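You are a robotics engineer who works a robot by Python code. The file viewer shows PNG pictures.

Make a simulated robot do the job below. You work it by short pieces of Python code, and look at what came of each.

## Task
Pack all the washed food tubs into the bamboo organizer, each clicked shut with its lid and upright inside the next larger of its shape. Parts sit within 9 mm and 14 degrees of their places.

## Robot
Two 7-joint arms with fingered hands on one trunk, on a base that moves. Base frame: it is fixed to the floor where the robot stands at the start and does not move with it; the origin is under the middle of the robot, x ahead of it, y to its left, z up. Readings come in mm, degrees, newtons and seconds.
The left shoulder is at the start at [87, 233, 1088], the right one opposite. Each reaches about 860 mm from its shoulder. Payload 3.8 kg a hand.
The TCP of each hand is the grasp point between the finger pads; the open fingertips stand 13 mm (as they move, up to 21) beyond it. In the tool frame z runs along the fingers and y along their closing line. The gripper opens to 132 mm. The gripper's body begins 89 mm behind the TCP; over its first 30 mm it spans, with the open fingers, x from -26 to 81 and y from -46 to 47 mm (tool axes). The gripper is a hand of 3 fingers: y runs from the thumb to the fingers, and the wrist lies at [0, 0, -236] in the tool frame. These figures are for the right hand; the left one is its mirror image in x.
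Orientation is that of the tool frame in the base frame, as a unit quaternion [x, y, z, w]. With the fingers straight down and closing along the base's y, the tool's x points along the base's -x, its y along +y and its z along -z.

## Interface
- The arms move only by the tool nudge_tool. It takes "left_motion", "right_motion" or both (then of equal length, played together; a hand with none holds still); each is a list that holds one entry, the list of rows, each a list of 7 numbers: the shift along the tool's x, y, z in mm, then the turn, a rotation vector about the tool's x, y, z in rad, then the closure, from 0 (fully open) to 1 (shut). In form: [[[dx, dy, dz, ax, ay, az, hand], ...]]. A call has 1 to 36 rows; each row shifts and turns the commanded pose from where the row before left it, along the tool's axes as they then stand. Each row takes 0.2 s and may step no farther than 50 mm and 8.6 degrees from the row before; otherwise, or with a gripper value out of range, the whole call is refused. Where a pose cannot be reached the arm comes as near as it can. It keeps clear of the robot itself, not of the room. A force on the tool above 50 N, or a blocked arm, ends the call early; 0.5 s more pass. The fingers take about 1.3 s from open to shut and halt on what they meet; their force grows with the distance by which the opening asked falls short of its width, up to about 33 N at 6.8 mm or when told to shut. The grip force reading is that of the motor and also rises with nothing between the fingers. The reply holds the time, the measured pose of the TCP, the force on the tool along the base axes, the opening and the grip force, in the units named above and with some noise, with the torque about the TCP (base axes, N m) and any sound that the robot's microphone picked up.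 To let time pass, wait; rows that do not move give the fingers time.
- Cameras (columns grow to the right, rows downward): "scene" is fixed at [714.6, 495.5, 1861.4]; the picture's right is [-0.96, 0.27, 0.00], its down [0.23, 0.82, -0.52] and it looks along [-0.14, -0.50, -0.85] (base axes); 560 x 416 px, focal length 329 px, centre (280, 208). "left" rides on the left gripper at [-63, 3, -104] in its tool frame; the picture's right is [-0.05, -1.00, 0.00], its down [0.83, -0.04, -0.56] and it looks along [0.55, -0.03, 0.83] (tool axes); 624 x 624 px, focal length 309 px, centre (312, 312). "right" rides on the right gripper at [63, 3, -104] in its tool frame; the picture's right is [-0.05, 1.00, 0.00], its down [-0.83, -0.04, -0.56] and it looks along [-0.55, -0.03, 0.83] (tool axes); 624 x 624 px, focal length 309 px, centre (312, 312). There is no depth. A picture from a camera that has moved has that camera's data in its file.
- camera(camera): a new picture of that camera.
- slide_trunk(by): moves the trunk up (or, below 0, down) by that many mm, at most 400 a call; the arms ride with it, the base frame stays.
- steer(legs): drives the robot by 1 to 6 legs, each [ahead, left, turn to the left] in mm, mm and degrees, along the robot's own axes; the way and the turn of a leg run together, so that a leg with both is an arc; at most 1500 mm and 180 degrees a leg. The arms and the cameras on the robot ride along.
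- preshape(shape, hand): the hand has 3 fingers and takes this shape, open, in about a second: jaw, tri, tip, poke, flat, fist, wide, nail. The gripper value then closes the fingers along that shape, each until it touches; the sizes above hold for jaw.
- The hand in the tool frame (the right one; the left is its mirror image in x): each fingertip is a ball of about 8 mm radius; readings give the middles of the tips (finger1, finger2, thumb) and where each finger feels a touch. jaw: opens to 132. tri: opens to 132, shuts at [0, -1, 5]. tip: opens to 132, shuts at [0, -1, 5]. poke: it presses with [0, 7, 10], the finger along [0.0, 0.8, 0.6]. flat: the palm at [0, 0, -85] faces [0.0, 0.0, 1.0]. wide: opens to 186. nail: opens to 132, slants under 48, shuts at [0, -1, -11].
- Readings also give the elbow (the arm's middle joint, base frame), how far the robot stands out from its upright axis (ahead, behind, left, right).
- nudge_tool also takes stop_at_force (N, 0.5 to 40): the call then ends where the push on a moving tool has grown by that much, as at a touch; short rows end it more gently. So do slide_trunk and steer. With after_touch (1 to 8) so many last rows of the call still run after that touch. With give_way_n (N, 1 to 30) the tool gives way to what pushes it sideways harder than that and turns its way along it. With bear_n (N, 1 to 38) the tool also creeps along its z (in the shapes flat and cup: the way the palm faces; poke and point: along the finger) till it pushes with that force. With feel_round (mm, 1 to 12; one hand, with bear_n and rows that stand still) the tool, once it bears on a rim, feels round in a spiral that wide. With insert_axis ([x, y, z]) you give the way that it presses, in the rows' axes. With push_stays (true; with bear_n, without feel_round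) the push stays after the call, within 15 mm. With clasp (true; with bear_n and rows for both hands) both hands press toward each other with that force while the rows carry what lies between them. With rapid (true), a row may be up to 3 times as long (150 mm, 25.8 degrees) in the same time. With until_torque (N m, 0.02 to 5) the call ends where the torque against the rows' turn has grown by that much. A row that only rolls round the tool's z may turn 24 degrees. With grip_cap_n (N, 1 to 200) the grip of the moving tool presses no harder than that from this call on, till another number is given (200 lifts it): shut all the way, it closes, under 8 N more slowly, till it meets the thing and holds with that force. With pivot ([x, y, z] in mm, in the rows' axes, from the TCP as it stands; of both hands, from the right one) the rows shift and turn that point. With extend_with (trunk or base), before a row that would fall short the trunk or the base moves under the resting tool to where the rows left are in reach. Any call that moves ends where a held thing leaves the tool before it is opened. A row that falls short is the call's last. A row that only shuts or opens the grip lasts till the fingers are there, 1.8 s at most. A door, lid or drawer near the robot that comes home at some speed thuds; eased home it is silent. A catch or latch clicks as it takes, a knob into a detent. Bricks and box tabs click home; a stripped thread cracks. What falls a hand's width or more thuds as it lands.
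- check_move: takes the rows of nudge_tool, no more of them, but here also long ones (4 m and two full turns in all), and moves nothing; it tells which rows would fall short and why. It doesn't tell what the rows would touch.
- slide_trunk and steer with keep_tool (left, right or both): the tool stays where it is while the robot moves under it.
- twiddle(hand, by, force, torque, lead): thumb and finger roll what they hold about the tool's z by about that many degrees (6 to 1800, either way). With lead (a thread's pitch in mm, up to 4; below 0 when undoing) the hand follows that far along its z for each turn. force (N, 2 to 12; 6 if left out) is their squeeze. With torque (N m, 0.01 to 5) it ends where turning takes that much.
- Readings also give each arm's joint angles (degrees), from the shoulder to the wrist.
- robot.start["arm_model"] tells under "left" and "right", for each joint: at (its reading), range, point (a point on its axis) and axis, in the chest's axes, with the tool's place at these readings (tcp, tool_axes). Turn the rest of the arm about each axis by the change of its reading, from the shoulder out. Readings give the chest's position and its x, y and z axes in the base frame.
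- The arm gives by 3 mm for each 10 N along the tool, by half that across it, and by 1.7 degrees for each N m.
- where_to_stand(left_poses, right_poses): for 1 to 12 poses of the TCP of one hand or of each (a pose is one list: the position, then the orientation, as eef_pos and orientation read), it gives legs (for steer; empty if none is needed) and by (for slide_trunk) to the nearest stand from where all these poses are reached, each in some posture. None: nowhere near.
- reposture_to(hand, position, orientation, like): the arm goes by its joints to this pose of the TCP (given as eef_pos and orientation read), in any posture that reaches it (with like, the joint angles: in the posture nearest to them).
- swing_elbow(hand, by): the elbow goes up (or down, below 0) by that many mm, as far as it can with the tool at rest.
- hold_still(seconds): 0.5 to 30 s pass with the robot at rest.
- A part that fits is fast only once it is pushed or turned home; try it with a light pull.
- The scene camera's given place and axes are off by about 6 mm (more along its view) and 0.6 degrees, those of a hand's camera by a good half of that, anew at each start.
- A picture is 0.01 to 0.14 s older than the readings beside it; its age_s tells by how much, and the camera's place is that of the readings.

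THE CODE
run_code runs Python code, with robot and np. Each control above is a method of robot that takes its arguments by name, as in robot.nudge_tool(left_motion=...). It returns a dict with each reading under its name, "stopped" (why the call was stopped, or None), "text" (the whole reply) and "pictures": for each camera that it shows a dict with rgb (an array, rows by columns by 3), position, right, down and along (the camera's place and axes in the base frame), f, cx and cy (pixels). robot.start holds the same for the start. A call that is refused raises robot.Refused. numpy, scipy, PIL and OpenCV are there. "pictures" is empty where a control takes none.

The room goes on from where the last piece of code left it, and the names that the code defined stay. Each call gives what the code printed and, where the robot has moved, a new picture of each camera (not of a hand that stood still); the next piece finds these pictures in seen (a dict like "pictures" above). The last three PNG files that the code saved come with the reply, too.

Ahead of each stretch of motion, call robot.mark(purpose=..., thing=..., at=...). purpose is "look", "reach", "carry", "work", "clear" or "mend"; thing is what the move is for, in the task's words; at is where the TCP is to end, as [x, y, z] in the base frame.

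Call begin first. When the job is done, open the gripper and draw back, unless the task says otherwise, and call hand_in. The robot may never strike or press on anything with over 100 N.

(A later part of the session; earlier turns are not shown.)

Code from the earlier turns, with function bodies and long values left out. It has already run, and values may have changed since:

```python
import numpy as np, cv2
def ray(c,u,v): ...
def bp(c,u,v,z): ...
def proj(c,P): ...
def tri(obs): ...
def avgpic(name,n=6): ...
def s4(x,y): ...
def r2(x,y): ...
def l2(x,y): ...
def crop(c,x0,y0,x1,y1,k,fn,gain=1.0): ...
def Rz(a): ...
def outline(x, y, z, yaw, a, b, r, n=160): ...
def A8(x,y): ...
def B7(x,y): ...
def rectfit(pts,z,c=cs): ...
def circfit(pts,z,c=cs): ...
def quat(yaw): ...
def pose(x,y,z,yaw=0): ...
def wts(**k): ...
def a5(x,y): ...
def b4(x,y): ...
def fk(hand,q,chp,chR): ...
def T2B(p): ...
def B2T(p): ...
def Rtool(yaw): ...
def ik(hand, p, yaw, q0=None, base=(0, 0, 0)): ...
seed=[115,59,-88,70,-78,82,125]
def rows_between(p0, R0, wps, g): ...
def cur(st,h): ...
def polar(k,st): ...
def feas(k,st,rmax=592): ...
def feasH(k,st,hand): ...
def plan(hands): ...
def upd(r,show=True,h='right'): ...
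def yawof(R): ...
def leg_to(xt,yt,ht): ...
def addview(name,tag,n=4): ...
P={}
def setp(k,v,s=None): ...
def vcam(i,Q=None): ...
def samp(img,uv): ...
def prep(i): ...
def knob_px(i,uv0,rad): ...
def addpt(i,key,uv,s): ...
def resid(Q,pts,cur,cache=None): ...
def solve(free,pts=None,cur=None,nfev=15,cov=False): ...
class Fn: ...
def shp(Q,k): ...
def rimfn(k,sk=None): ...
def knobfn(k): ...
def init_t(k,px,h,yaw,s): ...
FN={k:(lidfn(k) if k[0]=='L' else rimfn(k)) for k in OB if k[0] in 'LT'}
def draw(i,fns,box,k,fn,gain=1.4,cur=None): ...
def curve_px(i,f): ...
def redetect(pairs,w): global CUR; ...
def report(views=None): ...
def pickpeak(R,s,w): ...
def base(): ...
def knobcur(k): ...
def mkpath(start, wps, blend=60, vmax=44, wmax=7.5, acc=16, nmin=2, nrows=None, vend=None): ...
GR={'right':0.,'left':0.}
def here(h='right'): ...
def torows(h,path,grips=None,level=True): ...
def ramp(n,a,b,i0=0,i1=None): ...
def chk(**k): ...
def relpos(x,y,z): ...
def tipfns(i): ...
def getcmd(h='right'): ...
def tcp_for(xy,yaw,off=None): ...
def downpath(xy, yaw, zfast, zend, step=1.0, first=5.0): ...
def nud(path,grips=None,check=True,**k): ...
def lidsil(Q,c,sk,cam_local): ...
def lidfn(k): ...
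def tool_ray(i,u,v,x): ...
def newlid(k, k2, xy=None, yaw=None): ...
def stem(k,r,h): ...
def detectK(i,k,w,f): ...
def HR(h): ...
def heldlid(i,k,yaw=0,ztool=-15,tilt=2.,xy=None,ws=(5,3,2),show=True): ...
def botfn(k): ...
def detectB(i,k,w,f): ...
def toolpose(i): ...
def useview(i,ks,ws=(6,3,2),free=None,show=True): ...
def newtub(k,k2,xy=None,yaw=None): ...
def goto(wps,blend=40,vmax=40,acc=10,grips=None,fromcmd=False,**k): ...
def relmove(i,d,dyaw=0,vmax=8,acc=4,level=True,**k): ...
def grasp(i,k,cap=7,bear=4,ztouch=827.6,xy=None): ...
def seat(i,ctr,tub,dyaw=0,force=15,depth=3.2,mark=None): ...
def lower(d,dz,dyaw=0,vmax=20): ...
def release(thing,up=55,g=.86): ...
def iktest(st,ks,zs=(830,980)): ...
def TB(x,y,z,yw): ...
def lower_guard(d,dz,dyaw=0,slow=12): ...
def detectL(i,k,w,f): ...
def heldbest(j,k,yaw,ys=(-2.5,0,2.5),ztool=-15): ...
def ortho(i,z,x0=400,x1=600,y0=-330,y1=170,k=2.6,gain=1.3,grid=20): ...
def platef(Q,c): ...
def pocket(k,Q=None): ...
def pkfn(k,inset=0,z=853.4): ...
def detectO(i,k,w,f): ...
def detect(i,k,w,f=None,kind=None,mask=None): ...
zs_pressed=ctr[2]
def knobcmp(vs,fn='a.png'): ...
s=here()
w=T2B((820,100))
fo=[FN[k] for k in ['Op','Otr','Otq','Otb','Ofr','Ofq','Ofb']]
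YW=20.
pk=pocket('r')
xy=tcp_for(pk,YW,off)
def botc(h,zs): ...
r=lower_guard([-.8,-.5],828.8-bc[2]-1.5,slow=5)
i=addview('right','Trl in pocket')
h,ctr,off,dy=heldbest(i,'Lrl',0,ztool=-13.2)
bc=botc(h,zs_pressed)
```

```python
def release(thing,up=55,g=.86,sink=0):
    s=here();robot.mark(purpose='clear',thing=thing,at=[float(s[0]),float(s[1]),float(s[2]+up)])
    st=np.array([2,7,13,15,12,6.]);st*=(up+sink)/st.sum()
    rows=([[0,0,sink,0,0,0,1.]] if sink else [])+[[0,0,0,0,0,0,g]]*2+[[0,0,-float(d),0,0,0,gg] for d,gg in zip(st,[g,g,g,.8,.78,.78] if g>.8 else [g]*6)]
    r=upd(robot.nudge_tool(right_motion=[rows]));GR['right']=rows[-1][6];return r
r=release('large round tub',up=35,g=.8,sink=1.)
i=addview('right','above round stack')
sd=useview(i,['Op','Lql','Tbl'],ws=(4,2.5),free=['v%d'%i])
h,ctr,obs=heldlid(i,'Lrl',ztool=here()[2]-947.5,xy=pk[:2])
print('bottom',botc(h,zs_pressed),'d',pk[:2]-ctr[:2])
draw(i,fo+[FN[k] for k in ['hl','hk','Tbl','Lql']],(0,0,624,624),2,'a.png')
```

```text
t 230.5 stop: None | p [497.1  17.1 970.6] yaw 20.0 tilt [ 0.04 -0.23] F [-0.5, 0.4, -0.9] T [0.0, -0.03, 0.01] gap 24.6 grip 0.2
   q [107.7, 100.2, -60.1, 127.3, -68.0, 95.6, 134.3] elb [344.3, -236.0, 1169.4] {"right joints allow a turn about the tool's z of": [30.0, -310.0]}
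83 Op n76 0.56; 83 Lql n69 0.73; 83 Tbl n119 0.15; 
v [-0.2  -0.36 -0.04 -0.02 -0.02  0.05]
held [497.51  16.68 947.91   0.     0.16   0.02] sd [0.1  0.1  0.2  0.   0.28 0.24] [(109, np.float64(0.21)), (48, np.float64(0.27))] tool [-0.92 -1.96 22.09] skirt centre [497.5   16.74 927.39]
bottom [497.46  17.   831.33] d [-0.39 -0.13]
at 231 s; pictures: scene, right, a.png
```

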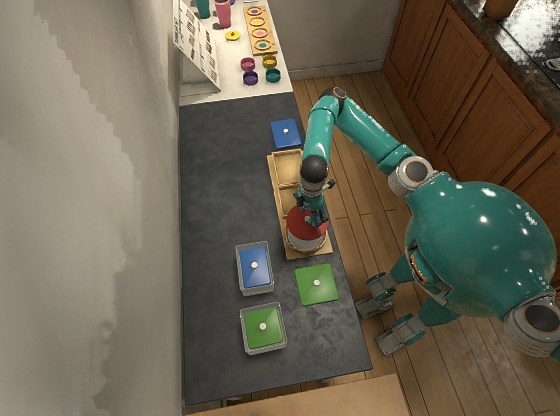

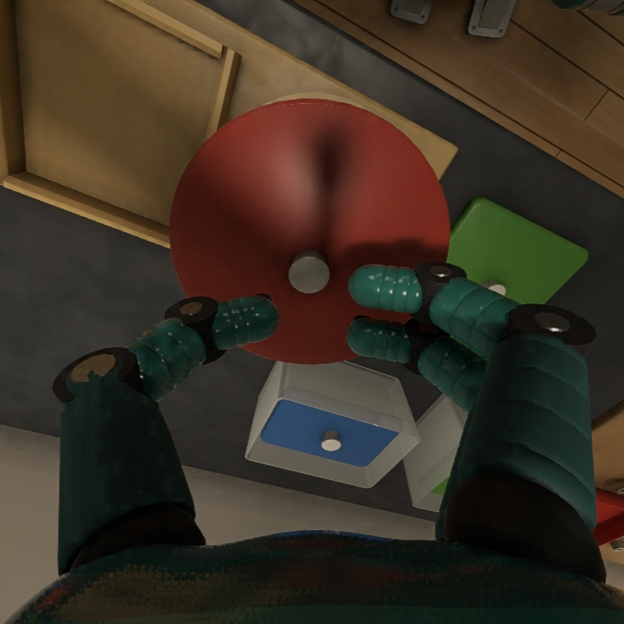

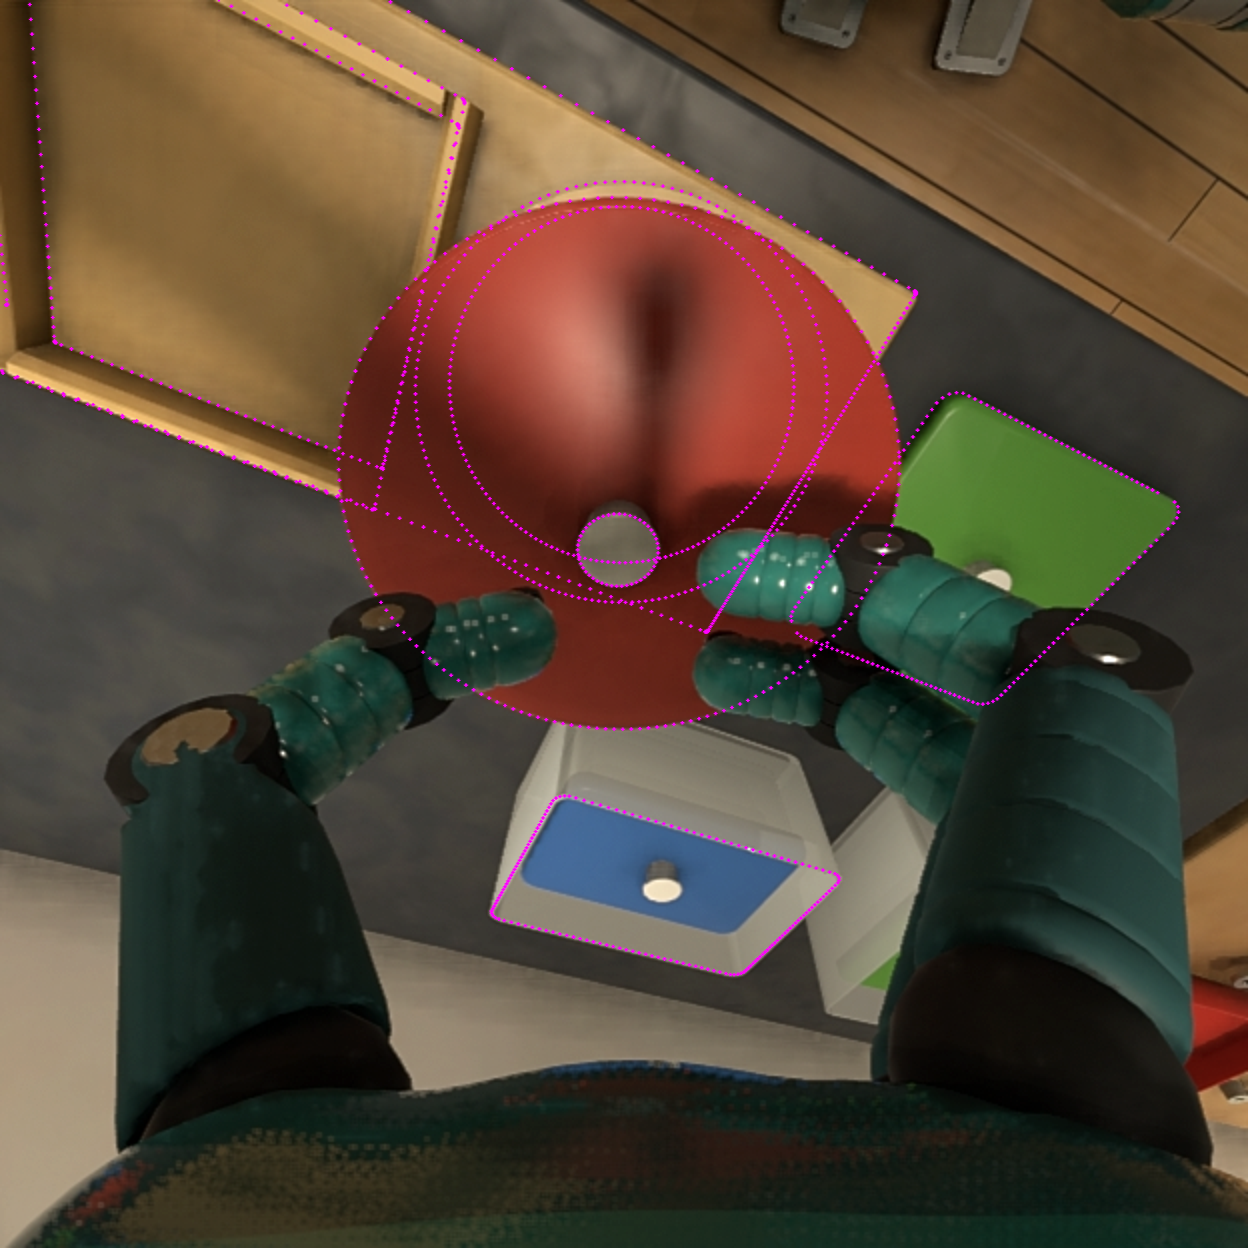

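```python
YW=40.;xy=tcp_for(P['Lql'],YW)
robot.mark(purpose='reach',thing='large square lid',at=[float(xy[0]),float(xy[1]),828.])
r=goto([(xy[0],xy[1],972,YW),(xy[0],xy[1],848,YW)],blend=65,vmax=42,acc=11,grips=.78)
i=addview('right','hover Lql')
sd=useview(i,['Lql','Kql'],ws=(6,3,2),free=['v%d'%i,'Lql','SLql'])
print(i,P['Lql'],P['SLql'],sd)
draw(i,[FN[k] for k in ['Lql','Kql','Tql2','Op','Otr']],(0,0,624,624),2,'a.png')
```

```text
t 233.1 stop: None | p [518.8 192.9 849.5] yaw 39.8 tilt [0.03 0.25] F [0.6, 0.0, -0.6] T [0.0, 0.01, -0.04] gap 28.0 grip 0.1
   q [103.4, 63.3, -70.2, 120.0, -88.9, 88.1, 139.0] elb [483.3, -105.9, 1092.3] {"right joints allow a turn about the tool's z of": [30.0, -310.0]}
   rows 11 aim [519.05 192.85 848.    40.  ] tips [[11.6, 21.8, -11.1], [-11.7, 21.9, -11.7], [0.6, -22.3, -11.7]]
84 Lql n126 0.50; 84 Kql n33 0.08; 
v [ 0.06  0.93  0.44 -0.04 -0.01  0.01]
84 [518.76 193.04  -6.06] [61.53  8.76] {'v84': array([0.16, 0.15, 0.2 , 0.06, 0.06, 0.06]), 'Lql': array([0.05, 0.04, 0.06]), 'SLql': array([0.04, 0.31])}
at 233 s; pictures: scene, right, a.png
```

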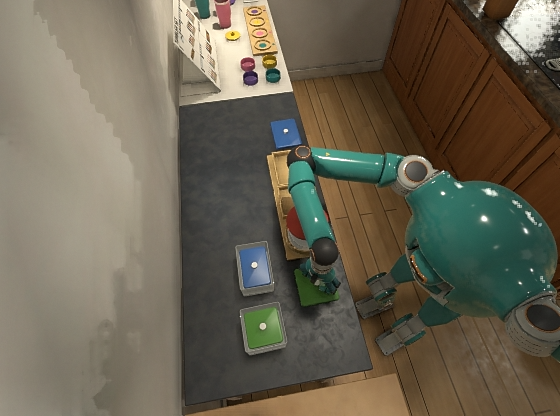

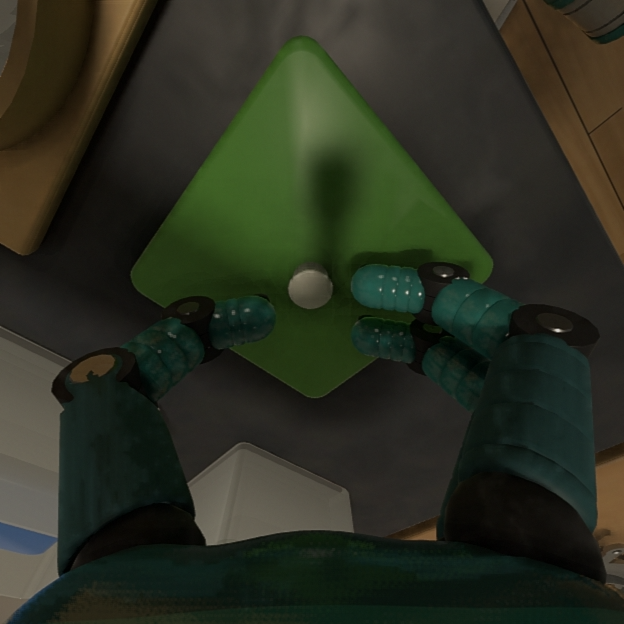

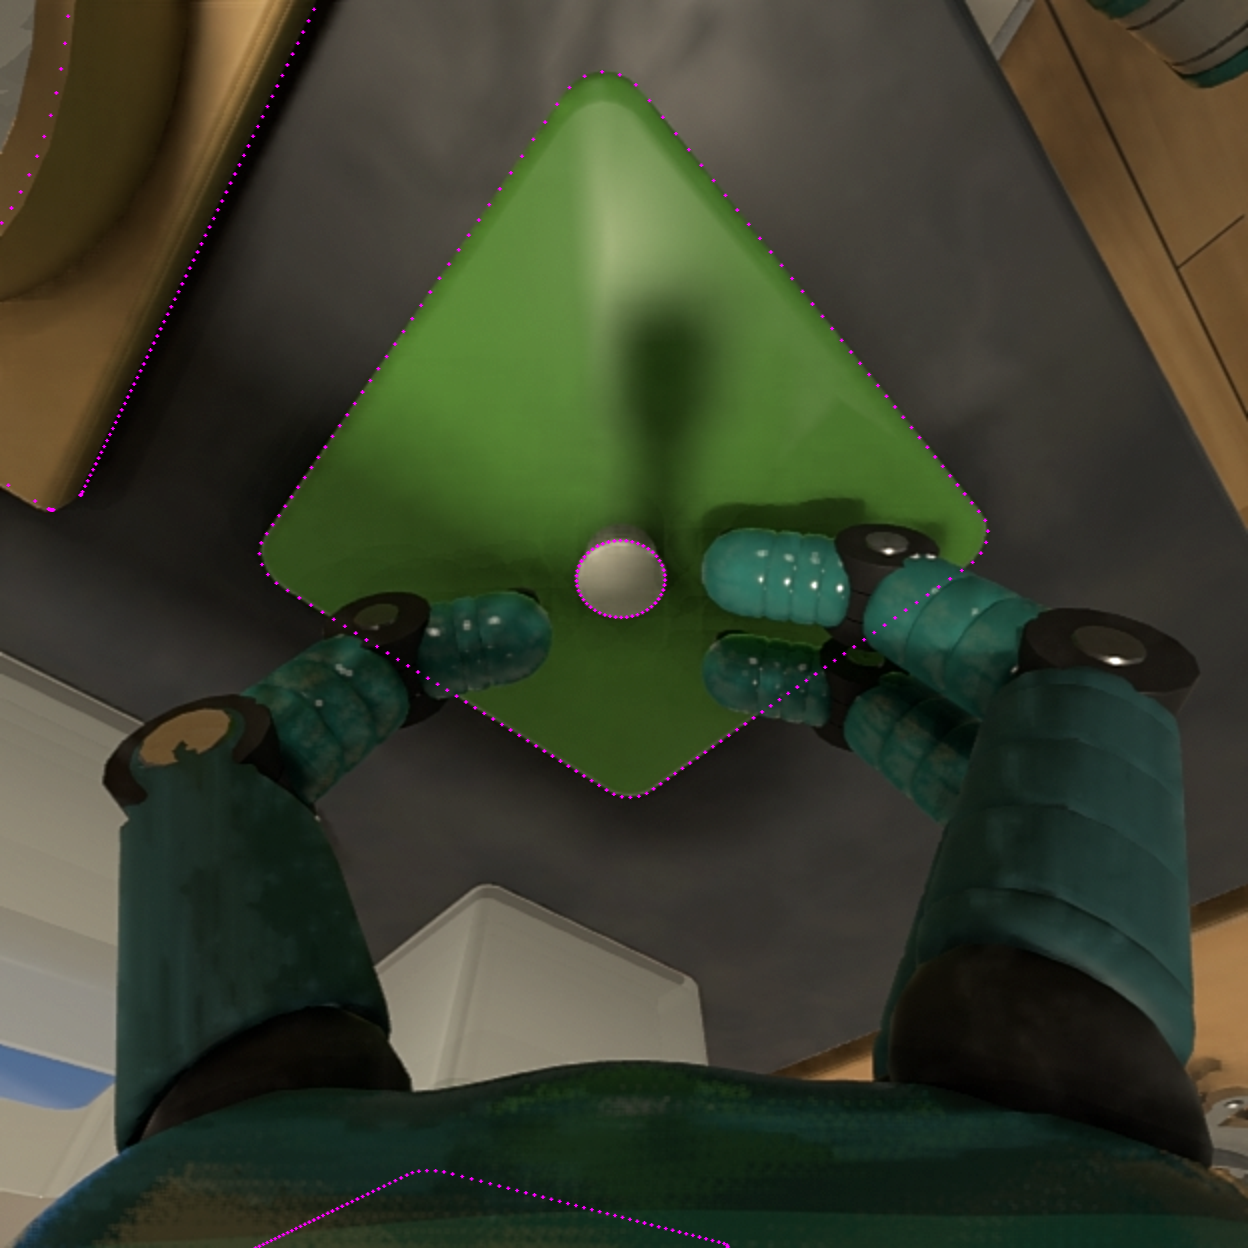

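```python
j,off,dy=grasp(i,'Lql',cap=8)
h,ctr,off,dy=heldbest(j,'Lql',P['Lql'][2]);print(j,off,dy)
draw(j,[FN['hl'],FN['hk']],(60,0,564,462),2,'a.png')
for z in (905,935,1000):
    b=base();print(z,ik('right',np.array([*P['Tql2'][:2],z]),41,seed,b)[:2])
```

```text
t 234.4 stop: None | p [519.1 192.4 829. ] yaw 39.9 tilt [-0.14 -0.29] F [0.6, -0.1, -0.4] T [0.0, -0.02, 0.02] gap 28.0 grip 0.1
   q [101.6, 62.4, -71.5, 119.5, -91.3, 87.2, 138.8] elb [484.9, -103.9, 1081.5] {"right joints allow a turn about the tool's z of": [30.0, -310.0]}
t 236.5 stop: None | p [519.2 192.6 826.3] yaw 39.8 tilt [-0.18 -0.19] F [1.1, -0.2, 3.7] T [0.02, 0.02, 0.0] gap 9.9 grip 7.8
   q [101.3, 62.3, -71.6, 119.4, -91.7, 87.0, 138.8] elb [482.8, -103.1, 1078.3] {'left_mean force': [0.07, 0.23, 0.24], 'right_mean force': [0.08, -0.18, 2.46], 'right_touch': [[8.6, 9.2, -8.5], [-9.1, 7.3, -12.5], [-0.2, -11.3, -10.9]], "right joints allow a turn about the tool's z of": [30.0, -310.0]}
   tips [[12.1, 12.5, -10.7], [-11.8, 8.2, -12.1], [0.0, -15.9, -12.5]]
held [518.72 193.04 840.24  -5.87  -0.15   0.2 ] sd [0.24 0.2  0.33 0.12 0.3  0.42] [(130, np.float64(0.2))] tool [  0.48   0.75 -14.04] skirt centre [518.65 192.99 819.72]
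held [518.71 193.03 840.22  -5.87  -0.14   0.18] sd [0.24 0.2  0.33 0.12 0.3  0.42] [(130, np.float64(0.2))] tool [  0.5    0.75 -14.02] skirt centre [518.64 192.98 819.7 ]
85 [0.49 0.77 6.5 ] -45.63572833657483
905 (array([123.54,  36.6 , -85.33,  54.39, -76.98,  89.5 , 101.84]), np.float64(0.0026035095712155813))
935 (array([126.06,  36.51, -84.65,  52.52, -76.  ,  92.42, 100.92]), np.float64(0.0029175774057898837))
1000 (array([131.73,  34.75, -83.55,  45.17, -74.36,  99.11,  97.46]), np.float64(0.004386039019953213))
at 237 s; pictures: scene, right, a.png
```

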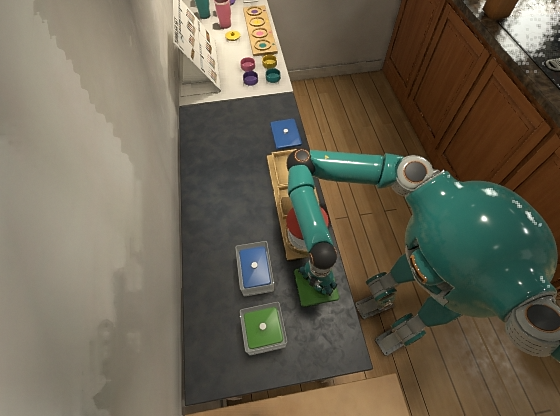

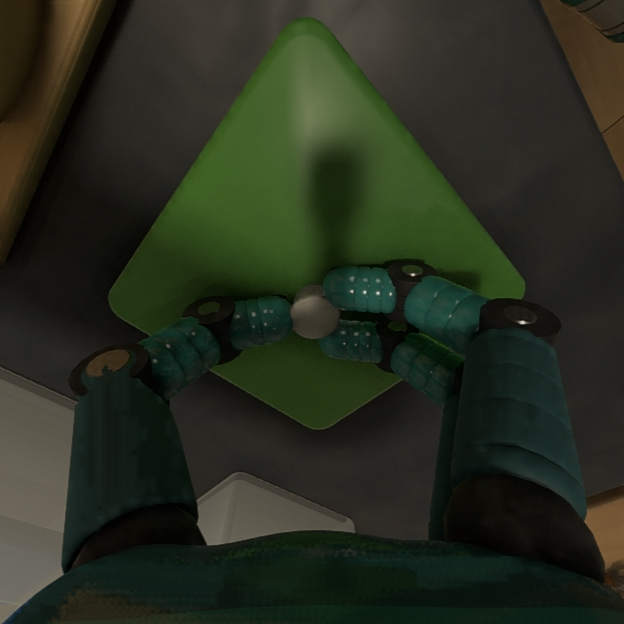

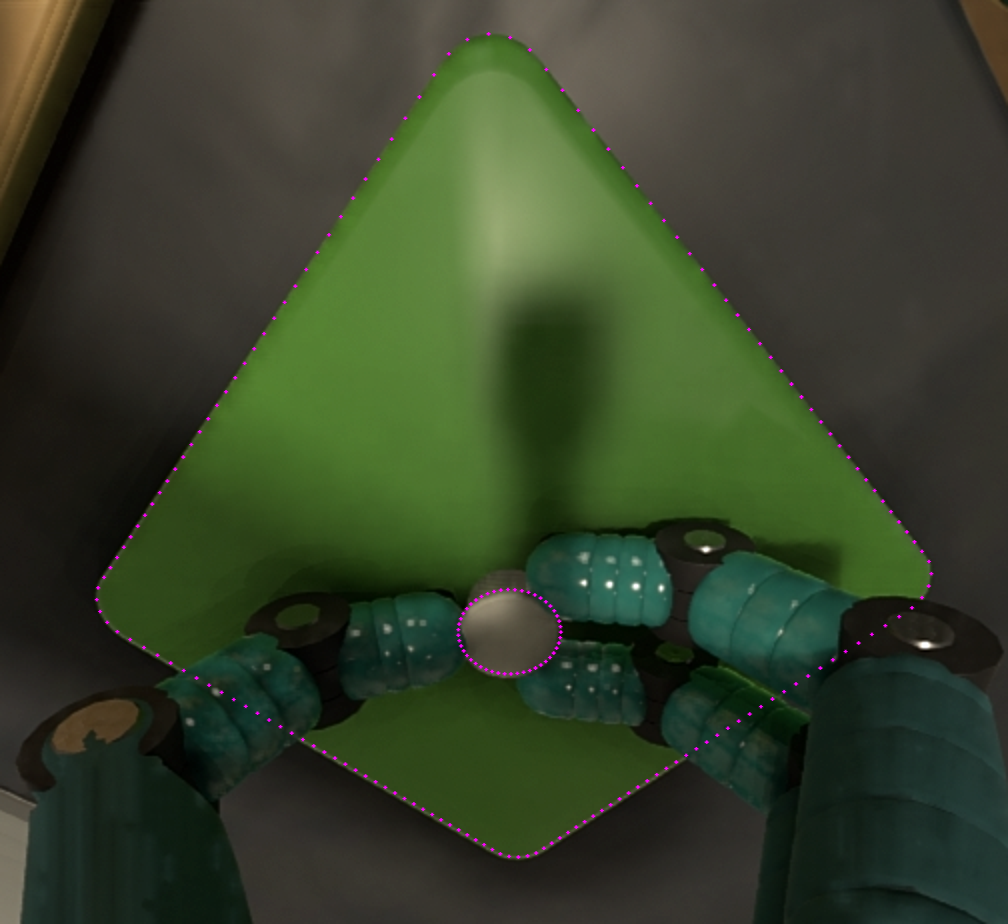

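```python
YW=P['Tql2'][2]-dy;xy=tcp_for(P['Tql2'],YW,off);s=here()
robot.mark(purpose='carry',thing='large square lid',at=[float(xy[0]),float(xy[1]),905.])
r=goto([(s[0],s[1],938,s[3]),(xy[0],xy[1],938,YW),(xy[0],xy[1],921,YW)],blend=[50,22],vmax=38,acc=7,fromcmd=True)
i=addview('right','Lql over Tql')
sd=useview(i,['Bql2','Tbl','Bbl','Op'],ws=(4,2),free=['v%d'%i]);
h,ctr,off,dy=heldbest(i,'Lql',YW+dy,ys=(0.7,-1.5))
print('d',P['Tql2'][[0,1,3]]-ctr,P['Tql2'][2]-h[3],P['Tql'],P['Tql2'])
draw(i,[FN[k] for k in ['hl','hk','Tql2','Bql2','Tbl','Bbl','Op']],(0,0,624,624),2,'a.png')
```

```text
cmd dz 0.5334790099003612
t 239.6 stop: None | p [719.3 287.7 919.5] yaw 41.3 tilt [-0.04  0.11] F [0.4, -0.8, 0.0] T [-0.01, -0.01, 0.01] gap 8.9 grip 7.5
   q [118.5, 33.0, -70.5, 49.6, -89.2, 97.1, 100.1] elb [511.0, 73.1, 1119.4] {'right_touch': [[7.8, 7.7, -11.3], [-6.8, 6.0, -13.4], [-0.3, -9.3, -11.4]], "right joints allow a turn about the tool's z of": [70.0, -270.0]}
   rows 14 aim [719.44 287.36 921.53  41.07] tips [[12.1, 12.5, -10.7], [-11.8, 8.2, -12.1], [-0.4, -15.0, -12.1]]
86 Tbl n21 0.03; 86 Bbl n32 0.55; 
v [-0.2  -0.48  0.3   0.04 -0.03 -0.01]
held [717.96 290.07 933.66  -4.15   0.58  -0.51] sd [0.23 0.18 0.33 0.11 0.28 0.42] [(130, np.float64(0.11))] tool [  0.28   0.91 -14.02] skirt centre [718.14 290.28 913.14]
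d [  0.42  -2.66 -10.58] -0.42044521521208456 [718.6  287.61  -4.39 902.63] [718.57 287.62  -4.57 902.57]
at 240 s; pictures: scene, right, a.png
```

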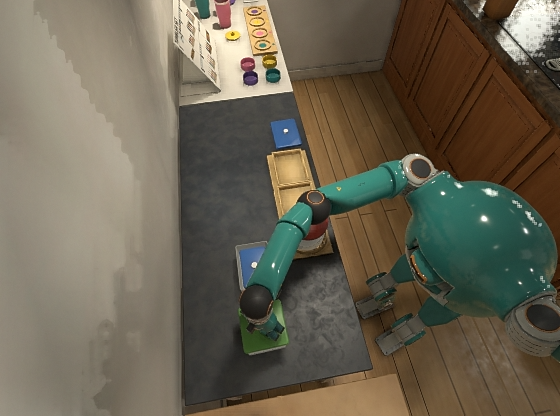

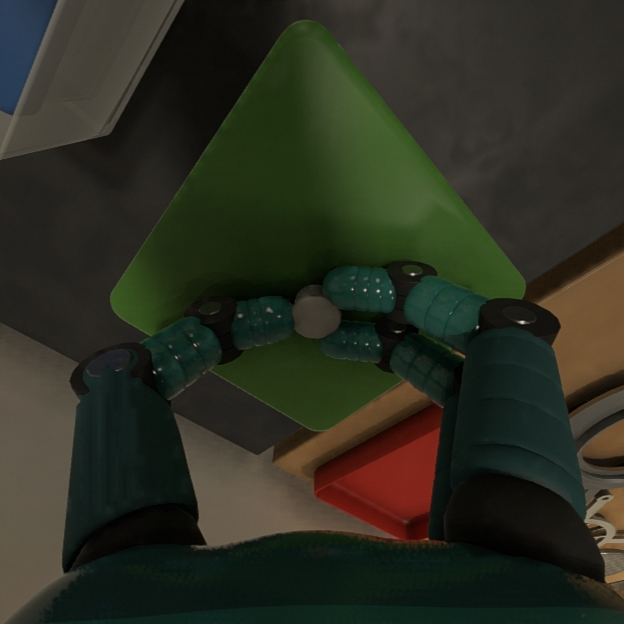

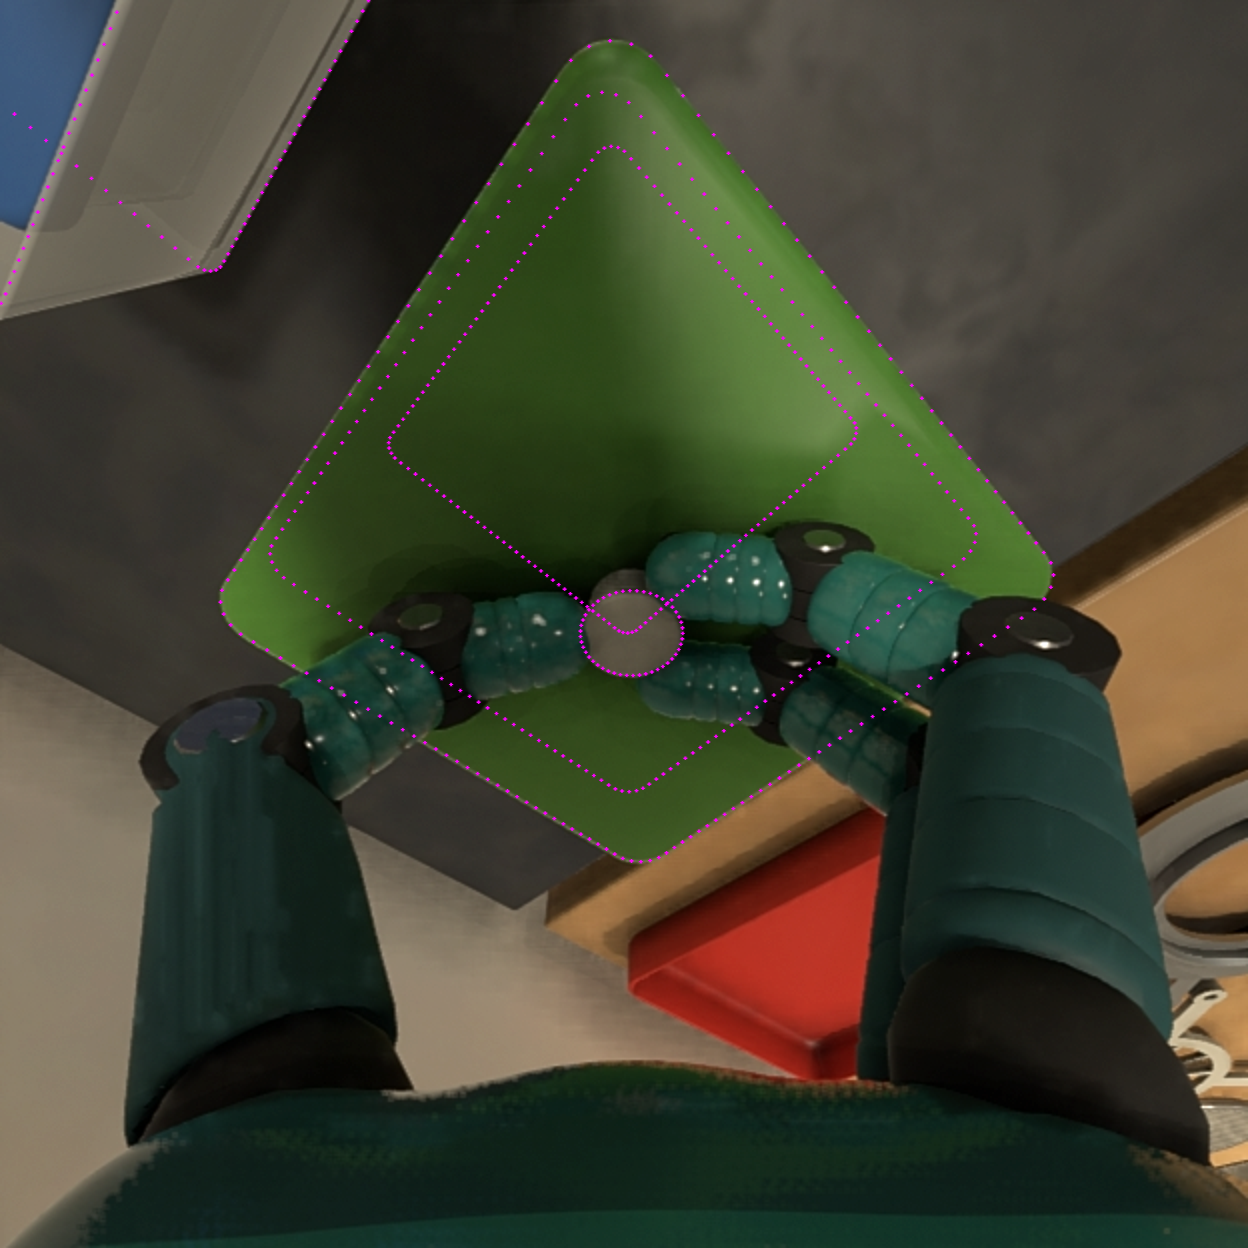

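```python
r=seat(i,ctr,'Tql2',dyaw=-4.45-h[3],force=20,mark='large square lid')
i=addview('right','Lql pressed')
sd=useview(i,['Tbl','Bbl'],ws=(4,2),free=['v%d'%i])
h,ctr,off,dy=heldbest(i,'Lql',P['Tql2'][2],ys=(0.7,-1.5))
print('d',P['Tql2'][[0,1,3]]-ctr,off,dy)
```

```text
t 240.7 stop: None | p [719.6 285.  908.5] yaw 40.9 tilt [0.11 0.04] F [0.5, 0.3, -0.1] T [0.0, 0.0, 0.02] gap 8.8 grip 8.4
   q [117.2, 33.5, -70.8, 50.7, -89.6, 96.0, 100.8] elb [511.8, 70.7, 1112.0] {'right_touch': [[8.7, 9.2, -9.7], [-6.7, 7.2, -12.2], [0.1, -9.3, -11.8]], "right joints allow a turn about the tool's z of": [70.0, -270.0]}
t 241.9 stop: None | p [719.3 285.6 901.6] yaw 40.9 tilt [0.31 0.48] F [-1.5, 0.1, 18.7] T [-0.04, 0.06, -0.03] gap 10.4 grip 8.5
   q [116.5, 33.6, -70.8, 51.2, -89.9, 95.1, 101.0] elb [511.5, 68.0, 1105.9] {'left_mean force': [0.0, 0.08, -0.09], 'right_mean force': [0.07, 0.31, 11.78], 'right_touch': [[9.1, 10.5, -7.1], [-9.9, 7.9, -8.9], [-0.2, -12.4, -8.7]], "right joints allow a turn about the tool's z of": [70.0, -270.0], 'heard': 'snap'}
   tips [[11.6, 10.6, -12.1], [-11.8, 8.2, -12.1], [-0.5, -14.7, -13.0]]
87 Bbl n30 0.07; 
v [-0.34 -0.15 -0.32  0.01 -0.01 -0.01]
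held [719.45 287.01 917.63  -4.45   0.03   0.86] sd [0.34 0.19 0.53 0.12 0.28 0.68] [(127, np.float64(0.14))] tool [ -0.3    0.22 -15.7 ] skirt centre [719.15 287.02 897.11]
d [-0.58  0.6   5.45] [0.12 0.38 4.81] -45.310299008741985
at 242 s; pictures: scene, right
```

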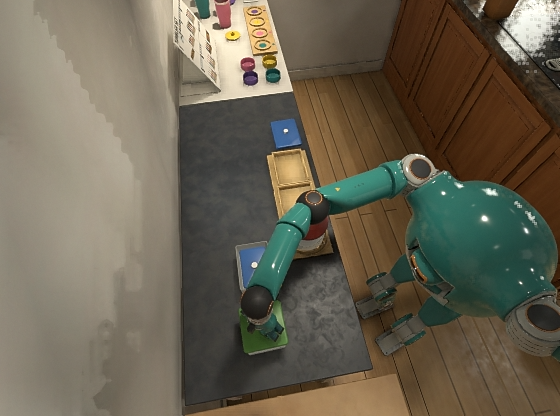

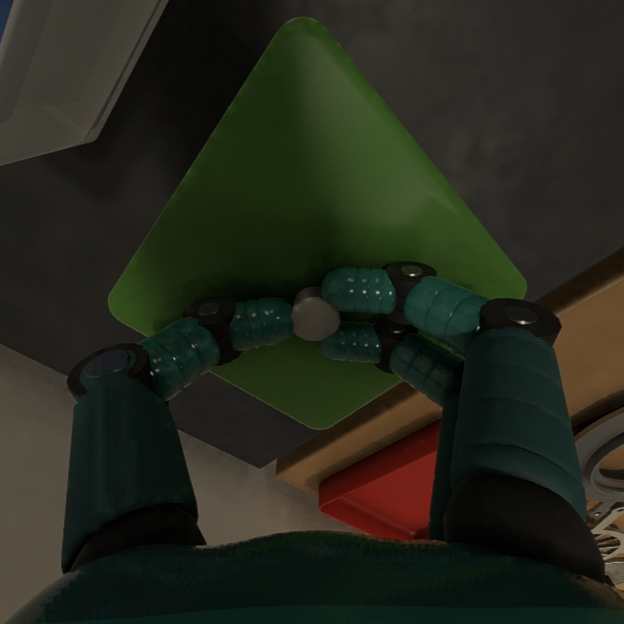

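```python
zs_pressed=ctr[2]+.3;s=here();ipress=i
pk=pocket('q')
robot.mark(purpose='carry',thing='large square tub',at=[float(pk[0]),float(pk[1]),915.])
r=goto([(s[0],s[1],s[2]+13,s[3])],vmax=8,acc=3,fromcmd=True,grip_cap_n=10)
i=addview('right','Tql lifted')
h,ctr,off,dy=heldbest(i,'Lql',P['Tql2'][2],ys=(0.7,-1.5),ztool=-13.8)
print(ctr[2]-zs_pressed,off,dy)
knobcmp([86,ipress,i])
```

```text
cmd dz 9.779983168195145
t 243.4 stop: None | p [719.9 285.7 913.6] yaw 40.8 tilt [-0.03 -0.25] F [-0.7, 0.1, -3.0] T [0.0, 0.01, 0.01] gap 7.8 grip 10.0
   q [117.9, 33.4, -70.8, 50.3, -89.4, 96.7, 100.7] elb [513.2, 74.8, 1116.4] {'right_touch': [[7.9, 8.2, -11.4], [-8.5, 5.9, -12.0], [-0.3, -7.7, -13.4]], "right joints allow a turn about the tool's z of": [70.0, -270.0]}
   rows 6 aim [719.3  285.6  924.38  40.86] tips [[11.7, 12.2, -11.3], [-11.9, 9.7, -10.9], [-0.5, -14.7, -13.0]]
held [720.02 286.52 928.82  -4.48  -0.41  -0.26] sd [0.38 0.19 0.54 0.13 0.28 0.73] [(127, np.float64(0.2))] tool [ -0.13   0.97 -14.15] skirt centre [720.11 286.38 908.3 ]
10.882771203108064 [-0.17  0.86  6.37] -45.231031204478484
at 243 s; pictures: scene, right, a.png
```

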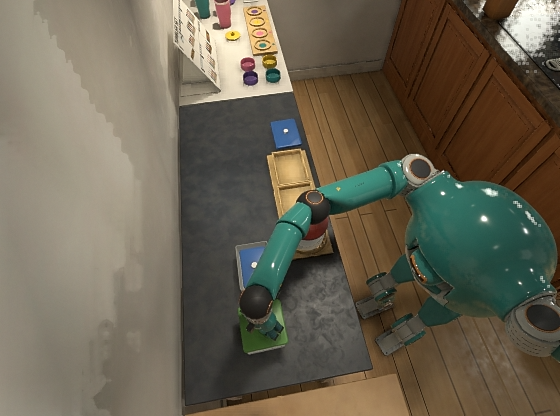

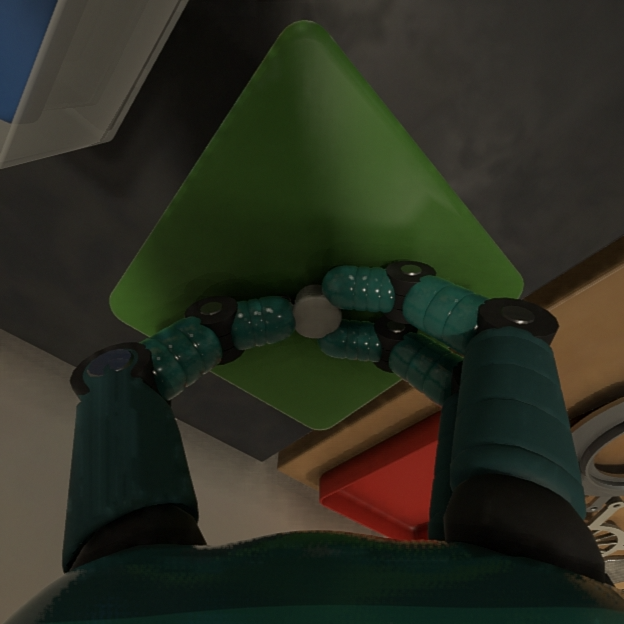

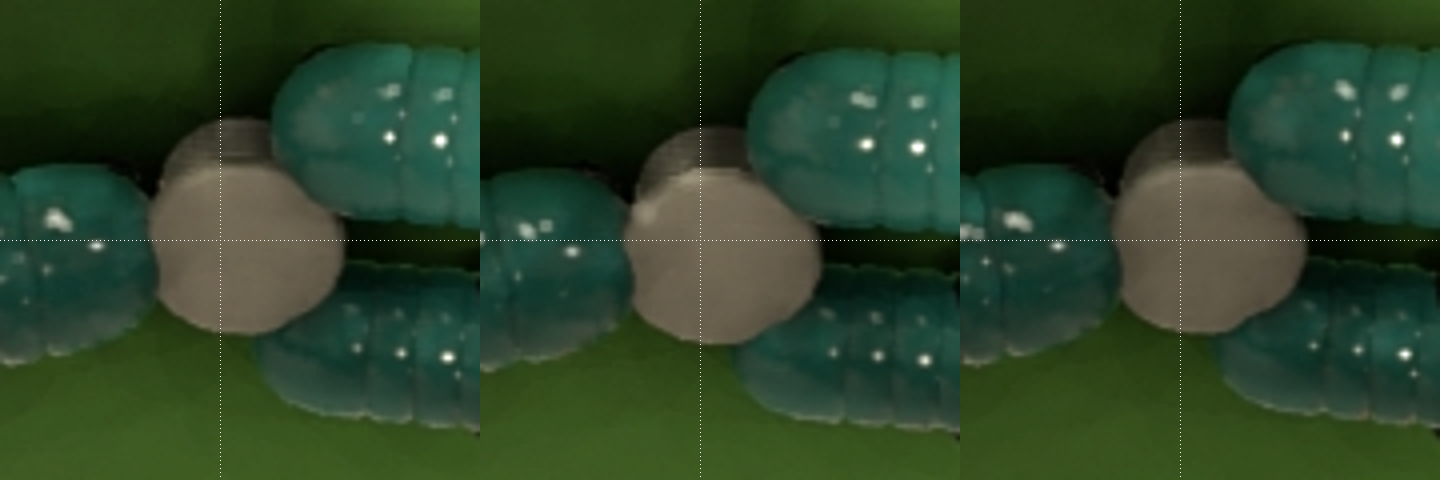

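```python
YW=pk[2]-dy;xy=tcp_for(pk,YW,off);s=here()
def W(x,y,z,yw): w=T2B((x,y));return (w[0],w[1],z,yw)
wps=[(s[0],s[1]-4,1000,s[3]),W(662,110,1000,YW),W(640,-86,975,YW),W(515,-78,958,YW),(xy[0],xy[1],946,YW)];bl=[35,60,70,15]
pa=mkpath(s,wps,blend=bl,vmax=32,acc=5,nrows=200);T=np.array([B2T((w[0],w[1],0))[:2] for w in pa])
dd=np.maximum(abs(T-[492.4,70.3])-61.5,0);print('gap to round stack',(np.hypot(*dd.T)-68.3).min())
g=np.maximum(abs(T-B2T((*P['Tbl'][:2],0))[:2])-[52+59,74+59],0);print('gap to oblong tub',np.hypot(np.hypot(*g.T),np.maximum(pa[:,2]-83-898.4,0)).min())
r=goto(wps,blend=bl,vmax=32,acc=5)
i=addview('right','Tql over pocket')
sd=useview(i,['Op','Tbl'],ws=(4,2.5),free=['v%d'%i])
h,ctr,off,dy=heldbest(i,'Lql',pk[2],ys=(0.7,-1.5),ztool=-14)
bc=botc(h,zs_pressed);print('bottom',bc,'d',pk[:2]-bc[:2],pk[:2]-ctr[:2],pk[2]-h[3])
draw(i,fo+[FN[k] for k in ['hl','Tbl']],(0,0,624,624),2,'a.png')
```

```text
gap to round stack 13.827513742772041
gap to oblong tub 9.843630320323655
t 249.1 stop: None | p [ 481.9 -126.6  950.1] yaw 39.3 tilt [-0.39 -0.26] F [-0.5, -0.3, -2.4] T [-0.02, -0.02, -0.05] gap 8.1 grip 10.0
   q [100.8, 123.5, -69.3, 122.5, -69.0, 87.4, 84.1] elb [219.5, -266.7, 1191.1] {'right_touch': [[6.9, 7.0, -11.0], [-7.4, 6.6, -10.6], [-0.4, -8.6, -12.9]], "right joints allow a turn about the tool's z of": [90.0, -250.0]}
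   rows 27 aim [ 482.04 -126.13  946.     39.01] tips [[12.2, 11.2, -11.8], [-11.9, 9.7, -10.9], [-0.5, -14.7, -13.0]]
89 Op n82 0.28; 89 Tbl n80 0.09; 
v [ 0.2  -0.33  1.23  0.02  0.   -0.02]
held [ 483.14 -125.97  963.39   -5.99   -0.68    1.22] sd [0.36 0.19 0.56 0.12 0.29 0.71] [(127, np.float64(0.12))] tool [ -0.74   0.6  -14.57] skirt centre [ 482.7  -126.21  942.88]
bottom [ 481.06 -127.12  866.09] d [0.57 1.77] [-1.07  0.86] -0.23460375096333674
at 249 s; pictures: scene, right, a.png
```

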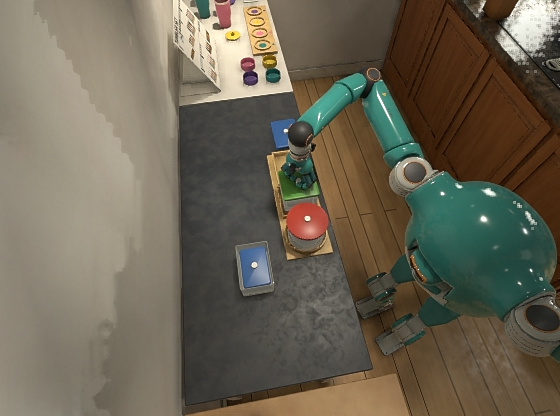

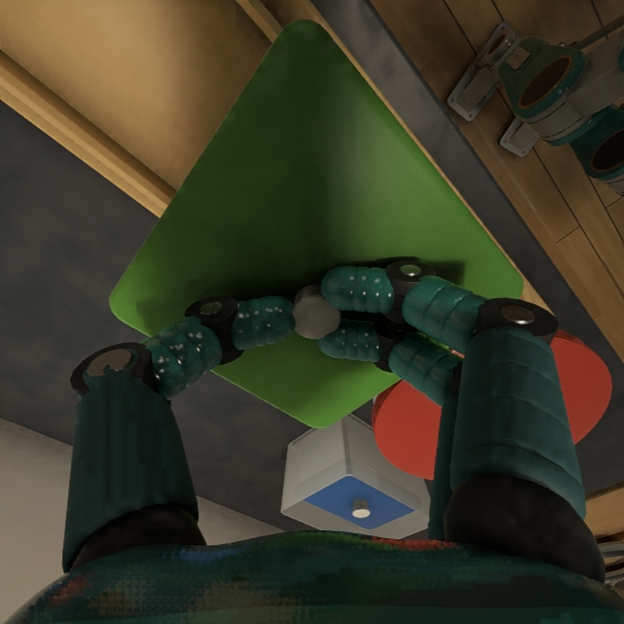

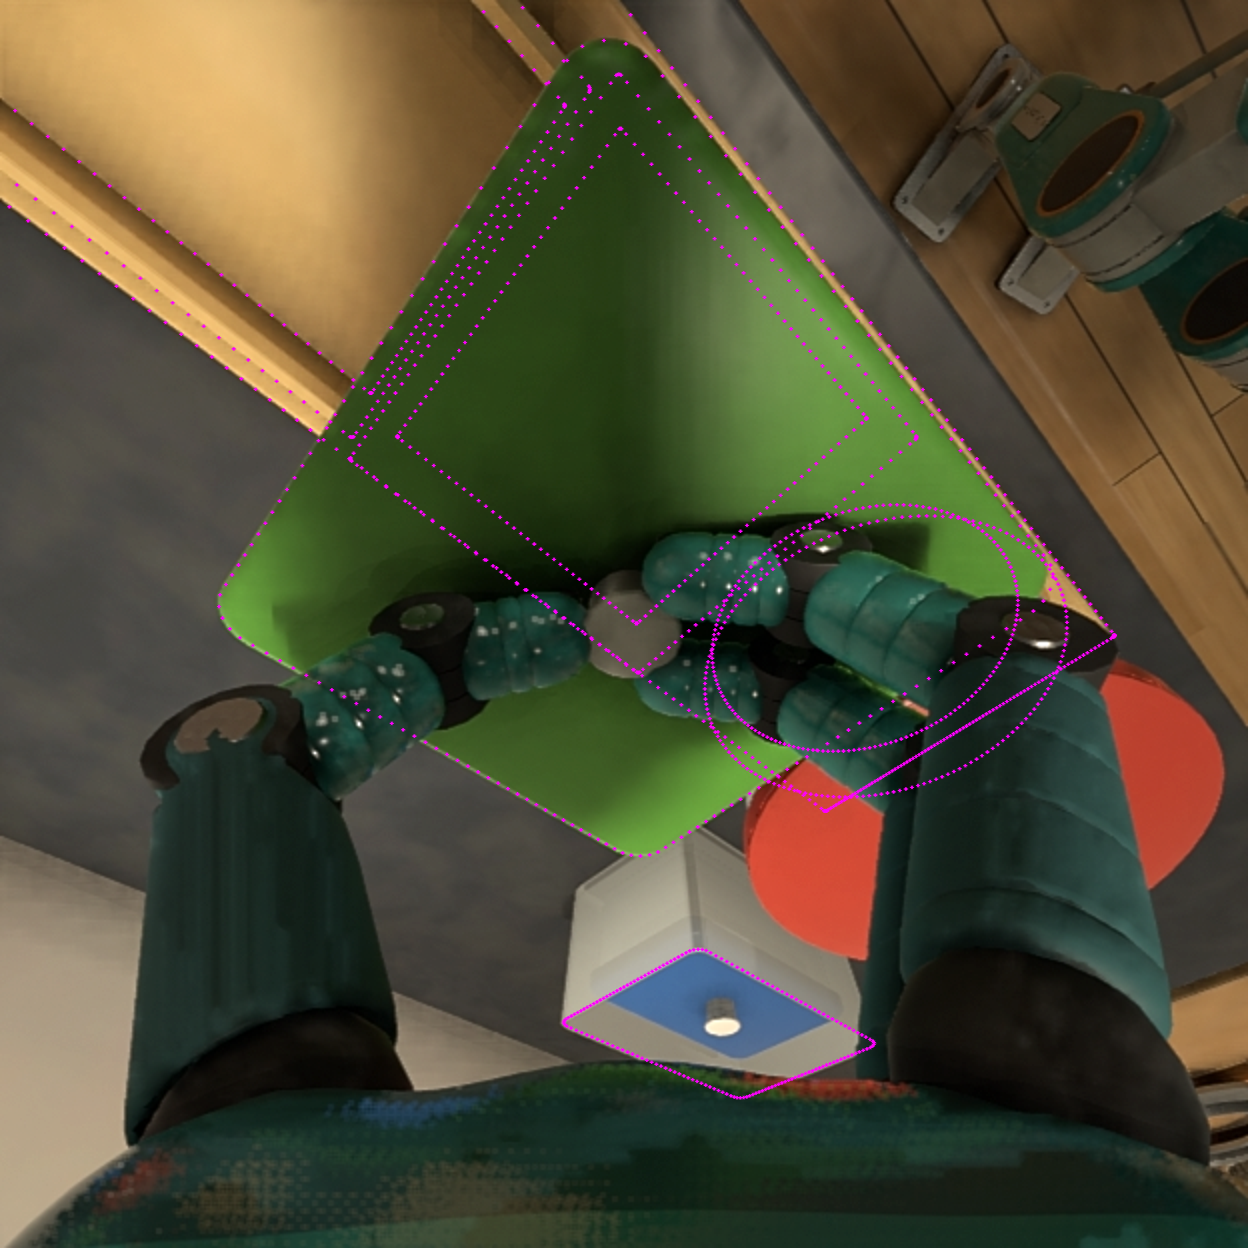

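```python
r=lower_guard([-.2,1.3],831-bc[2]-2,dyaw=-.2,slow=5)
i=addview('right','Tql in pocket')
sd=useview(i,['Op','Tbl'],ws=(4,2.5),free=['v%d'%i])
h,ctr,off,dy=heldbest(i,'Lql',pk[2],ys=(0.7,-1.5),ztool=-14)
bc=botc(h,zs_pressed);print('bottom',bc,'d',pk[:2]-bc[:2],pk[:2]-ctr[:2],pk[2]-h[3])
```

```text
t 251.3 stop: stopped in row 8 (right hand): the force on the tool changed by as much as was asked; the commanded pose now lies on the row's line, as far along as the tool got | p [ 482.7 -125.6  915.6] yaw 39.3 tilt [-0.39 -0.26] F [0.3, -0.3, -2.7] T [-0.04, -0.01, 0.01] gap 8.1 grip 10.0
   q [97.4, 123.3, -72.4, 124.4, -71.9, 81.1, 84.4] elb [222.0, -266.6, 1189.9] {'right_touch': [[7.8, 6.7, -10.5], [-8.1, 6.3, -10.9], [0.3, -9.9, -10.5]], "right joints allow a turn about the tool's z of": [90.0, -250.0], 'stopped in row 8 (right hand)': "the force on the tool changed by as much as was asked; the commanded pose now lies on the row's line, as far along as the tool got"}
   rows 8 aim [ 481.7  -125.3   913.01   39.06]
90 Op n87 0.13; 90 Tbl n41 0.07; 
v [-0.31 -0.05  0.64 -0.01 -0.02 -0.01]
held [ 482.82 -125.96  929.49   -6.13   -0.04   -0.09] sd [0.26 0.19 0.36 0.12 0.31 0.47] [(130, np.float64(0.18))] tool [  0.14   0.64 -13.58] skirt centre [ 482.85 -125.98  908.97]
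bottom [ 482.97 -126.04  832.16] d [-1.34  0.69] [-1.22  0.63] -0.08511866743570984
at 251 s; pictures: scene, right
```

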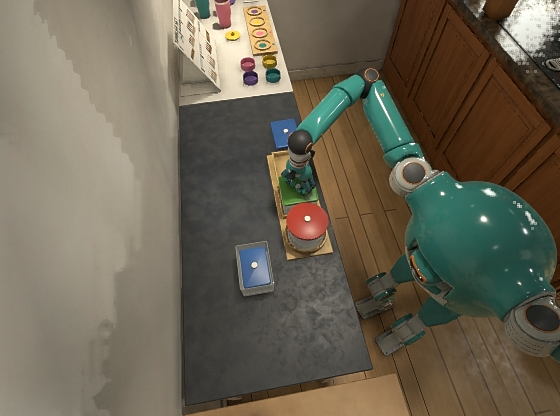

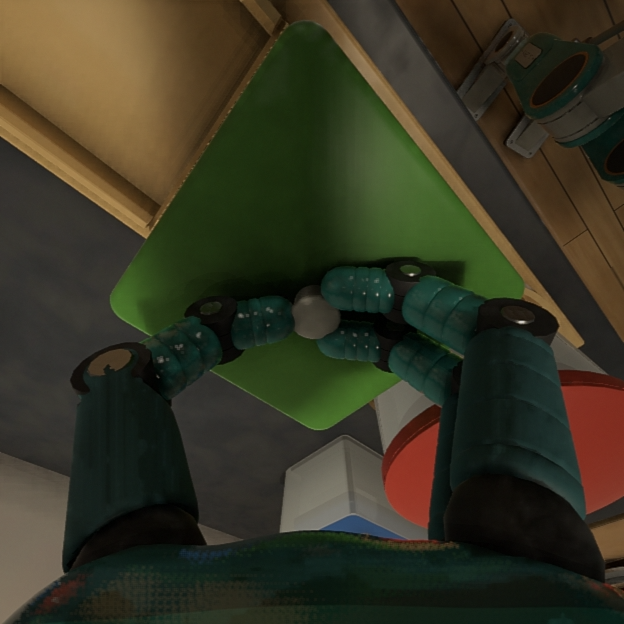

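```python
r=release('large square tub',up=35,g=.8,sink=1.7)
i=addview('right','above square stack')
sd=useview(i,['Op','Tbl'],ws=(4,2.5),free=['v%d'%i])
h,ctr,obs=heldlid(i,'Lql',yaw=pk[2],ztool=here()[2]-928.5,xy=pk[:2])
print('bottom',botc(h,zs_pressed),'d',pk[:2]-ctr[:2],pk[2]-h[3])
```

```text
t 254.2 stop: None | p [ 481.9 -126.8  951. ] yaw 38.8 tilt [-0.21 -0.44] F [1.1, 0.3, 0.2] T [-0.01, 0.01, 0.02] gap 24.8 grip 0.1
   q [99.0, 124.0, -67.6, 122.7, -68.6, 86.8, 84.6] elb [219.5, -262.4, 1193.3] {"right joints allow a turn about the tool's z of": [90.0, -250.0]}
91 Op n78 0.23; 91 Tbl n85 0.15; 
v [-0.17  0.22 -0.71 -0.08 -0.    0.03]
held [ 482.82 -124.36  929.4    -6.33    0.26    0.09] sd [0.09 0.09 0.19 0.13 0.26 0.23] [(124, np.float64(0.12)), (46, np.float64(0.14))] tool [-1.2   0.36 20.5 ] skirt centre [ 482.79 -124.26  908.88]
bottom [ 482.67 -123.91  832.06] d [-1.16 -1.08] 0.11436403439241172
at 254 s; pictures: scene, right
```

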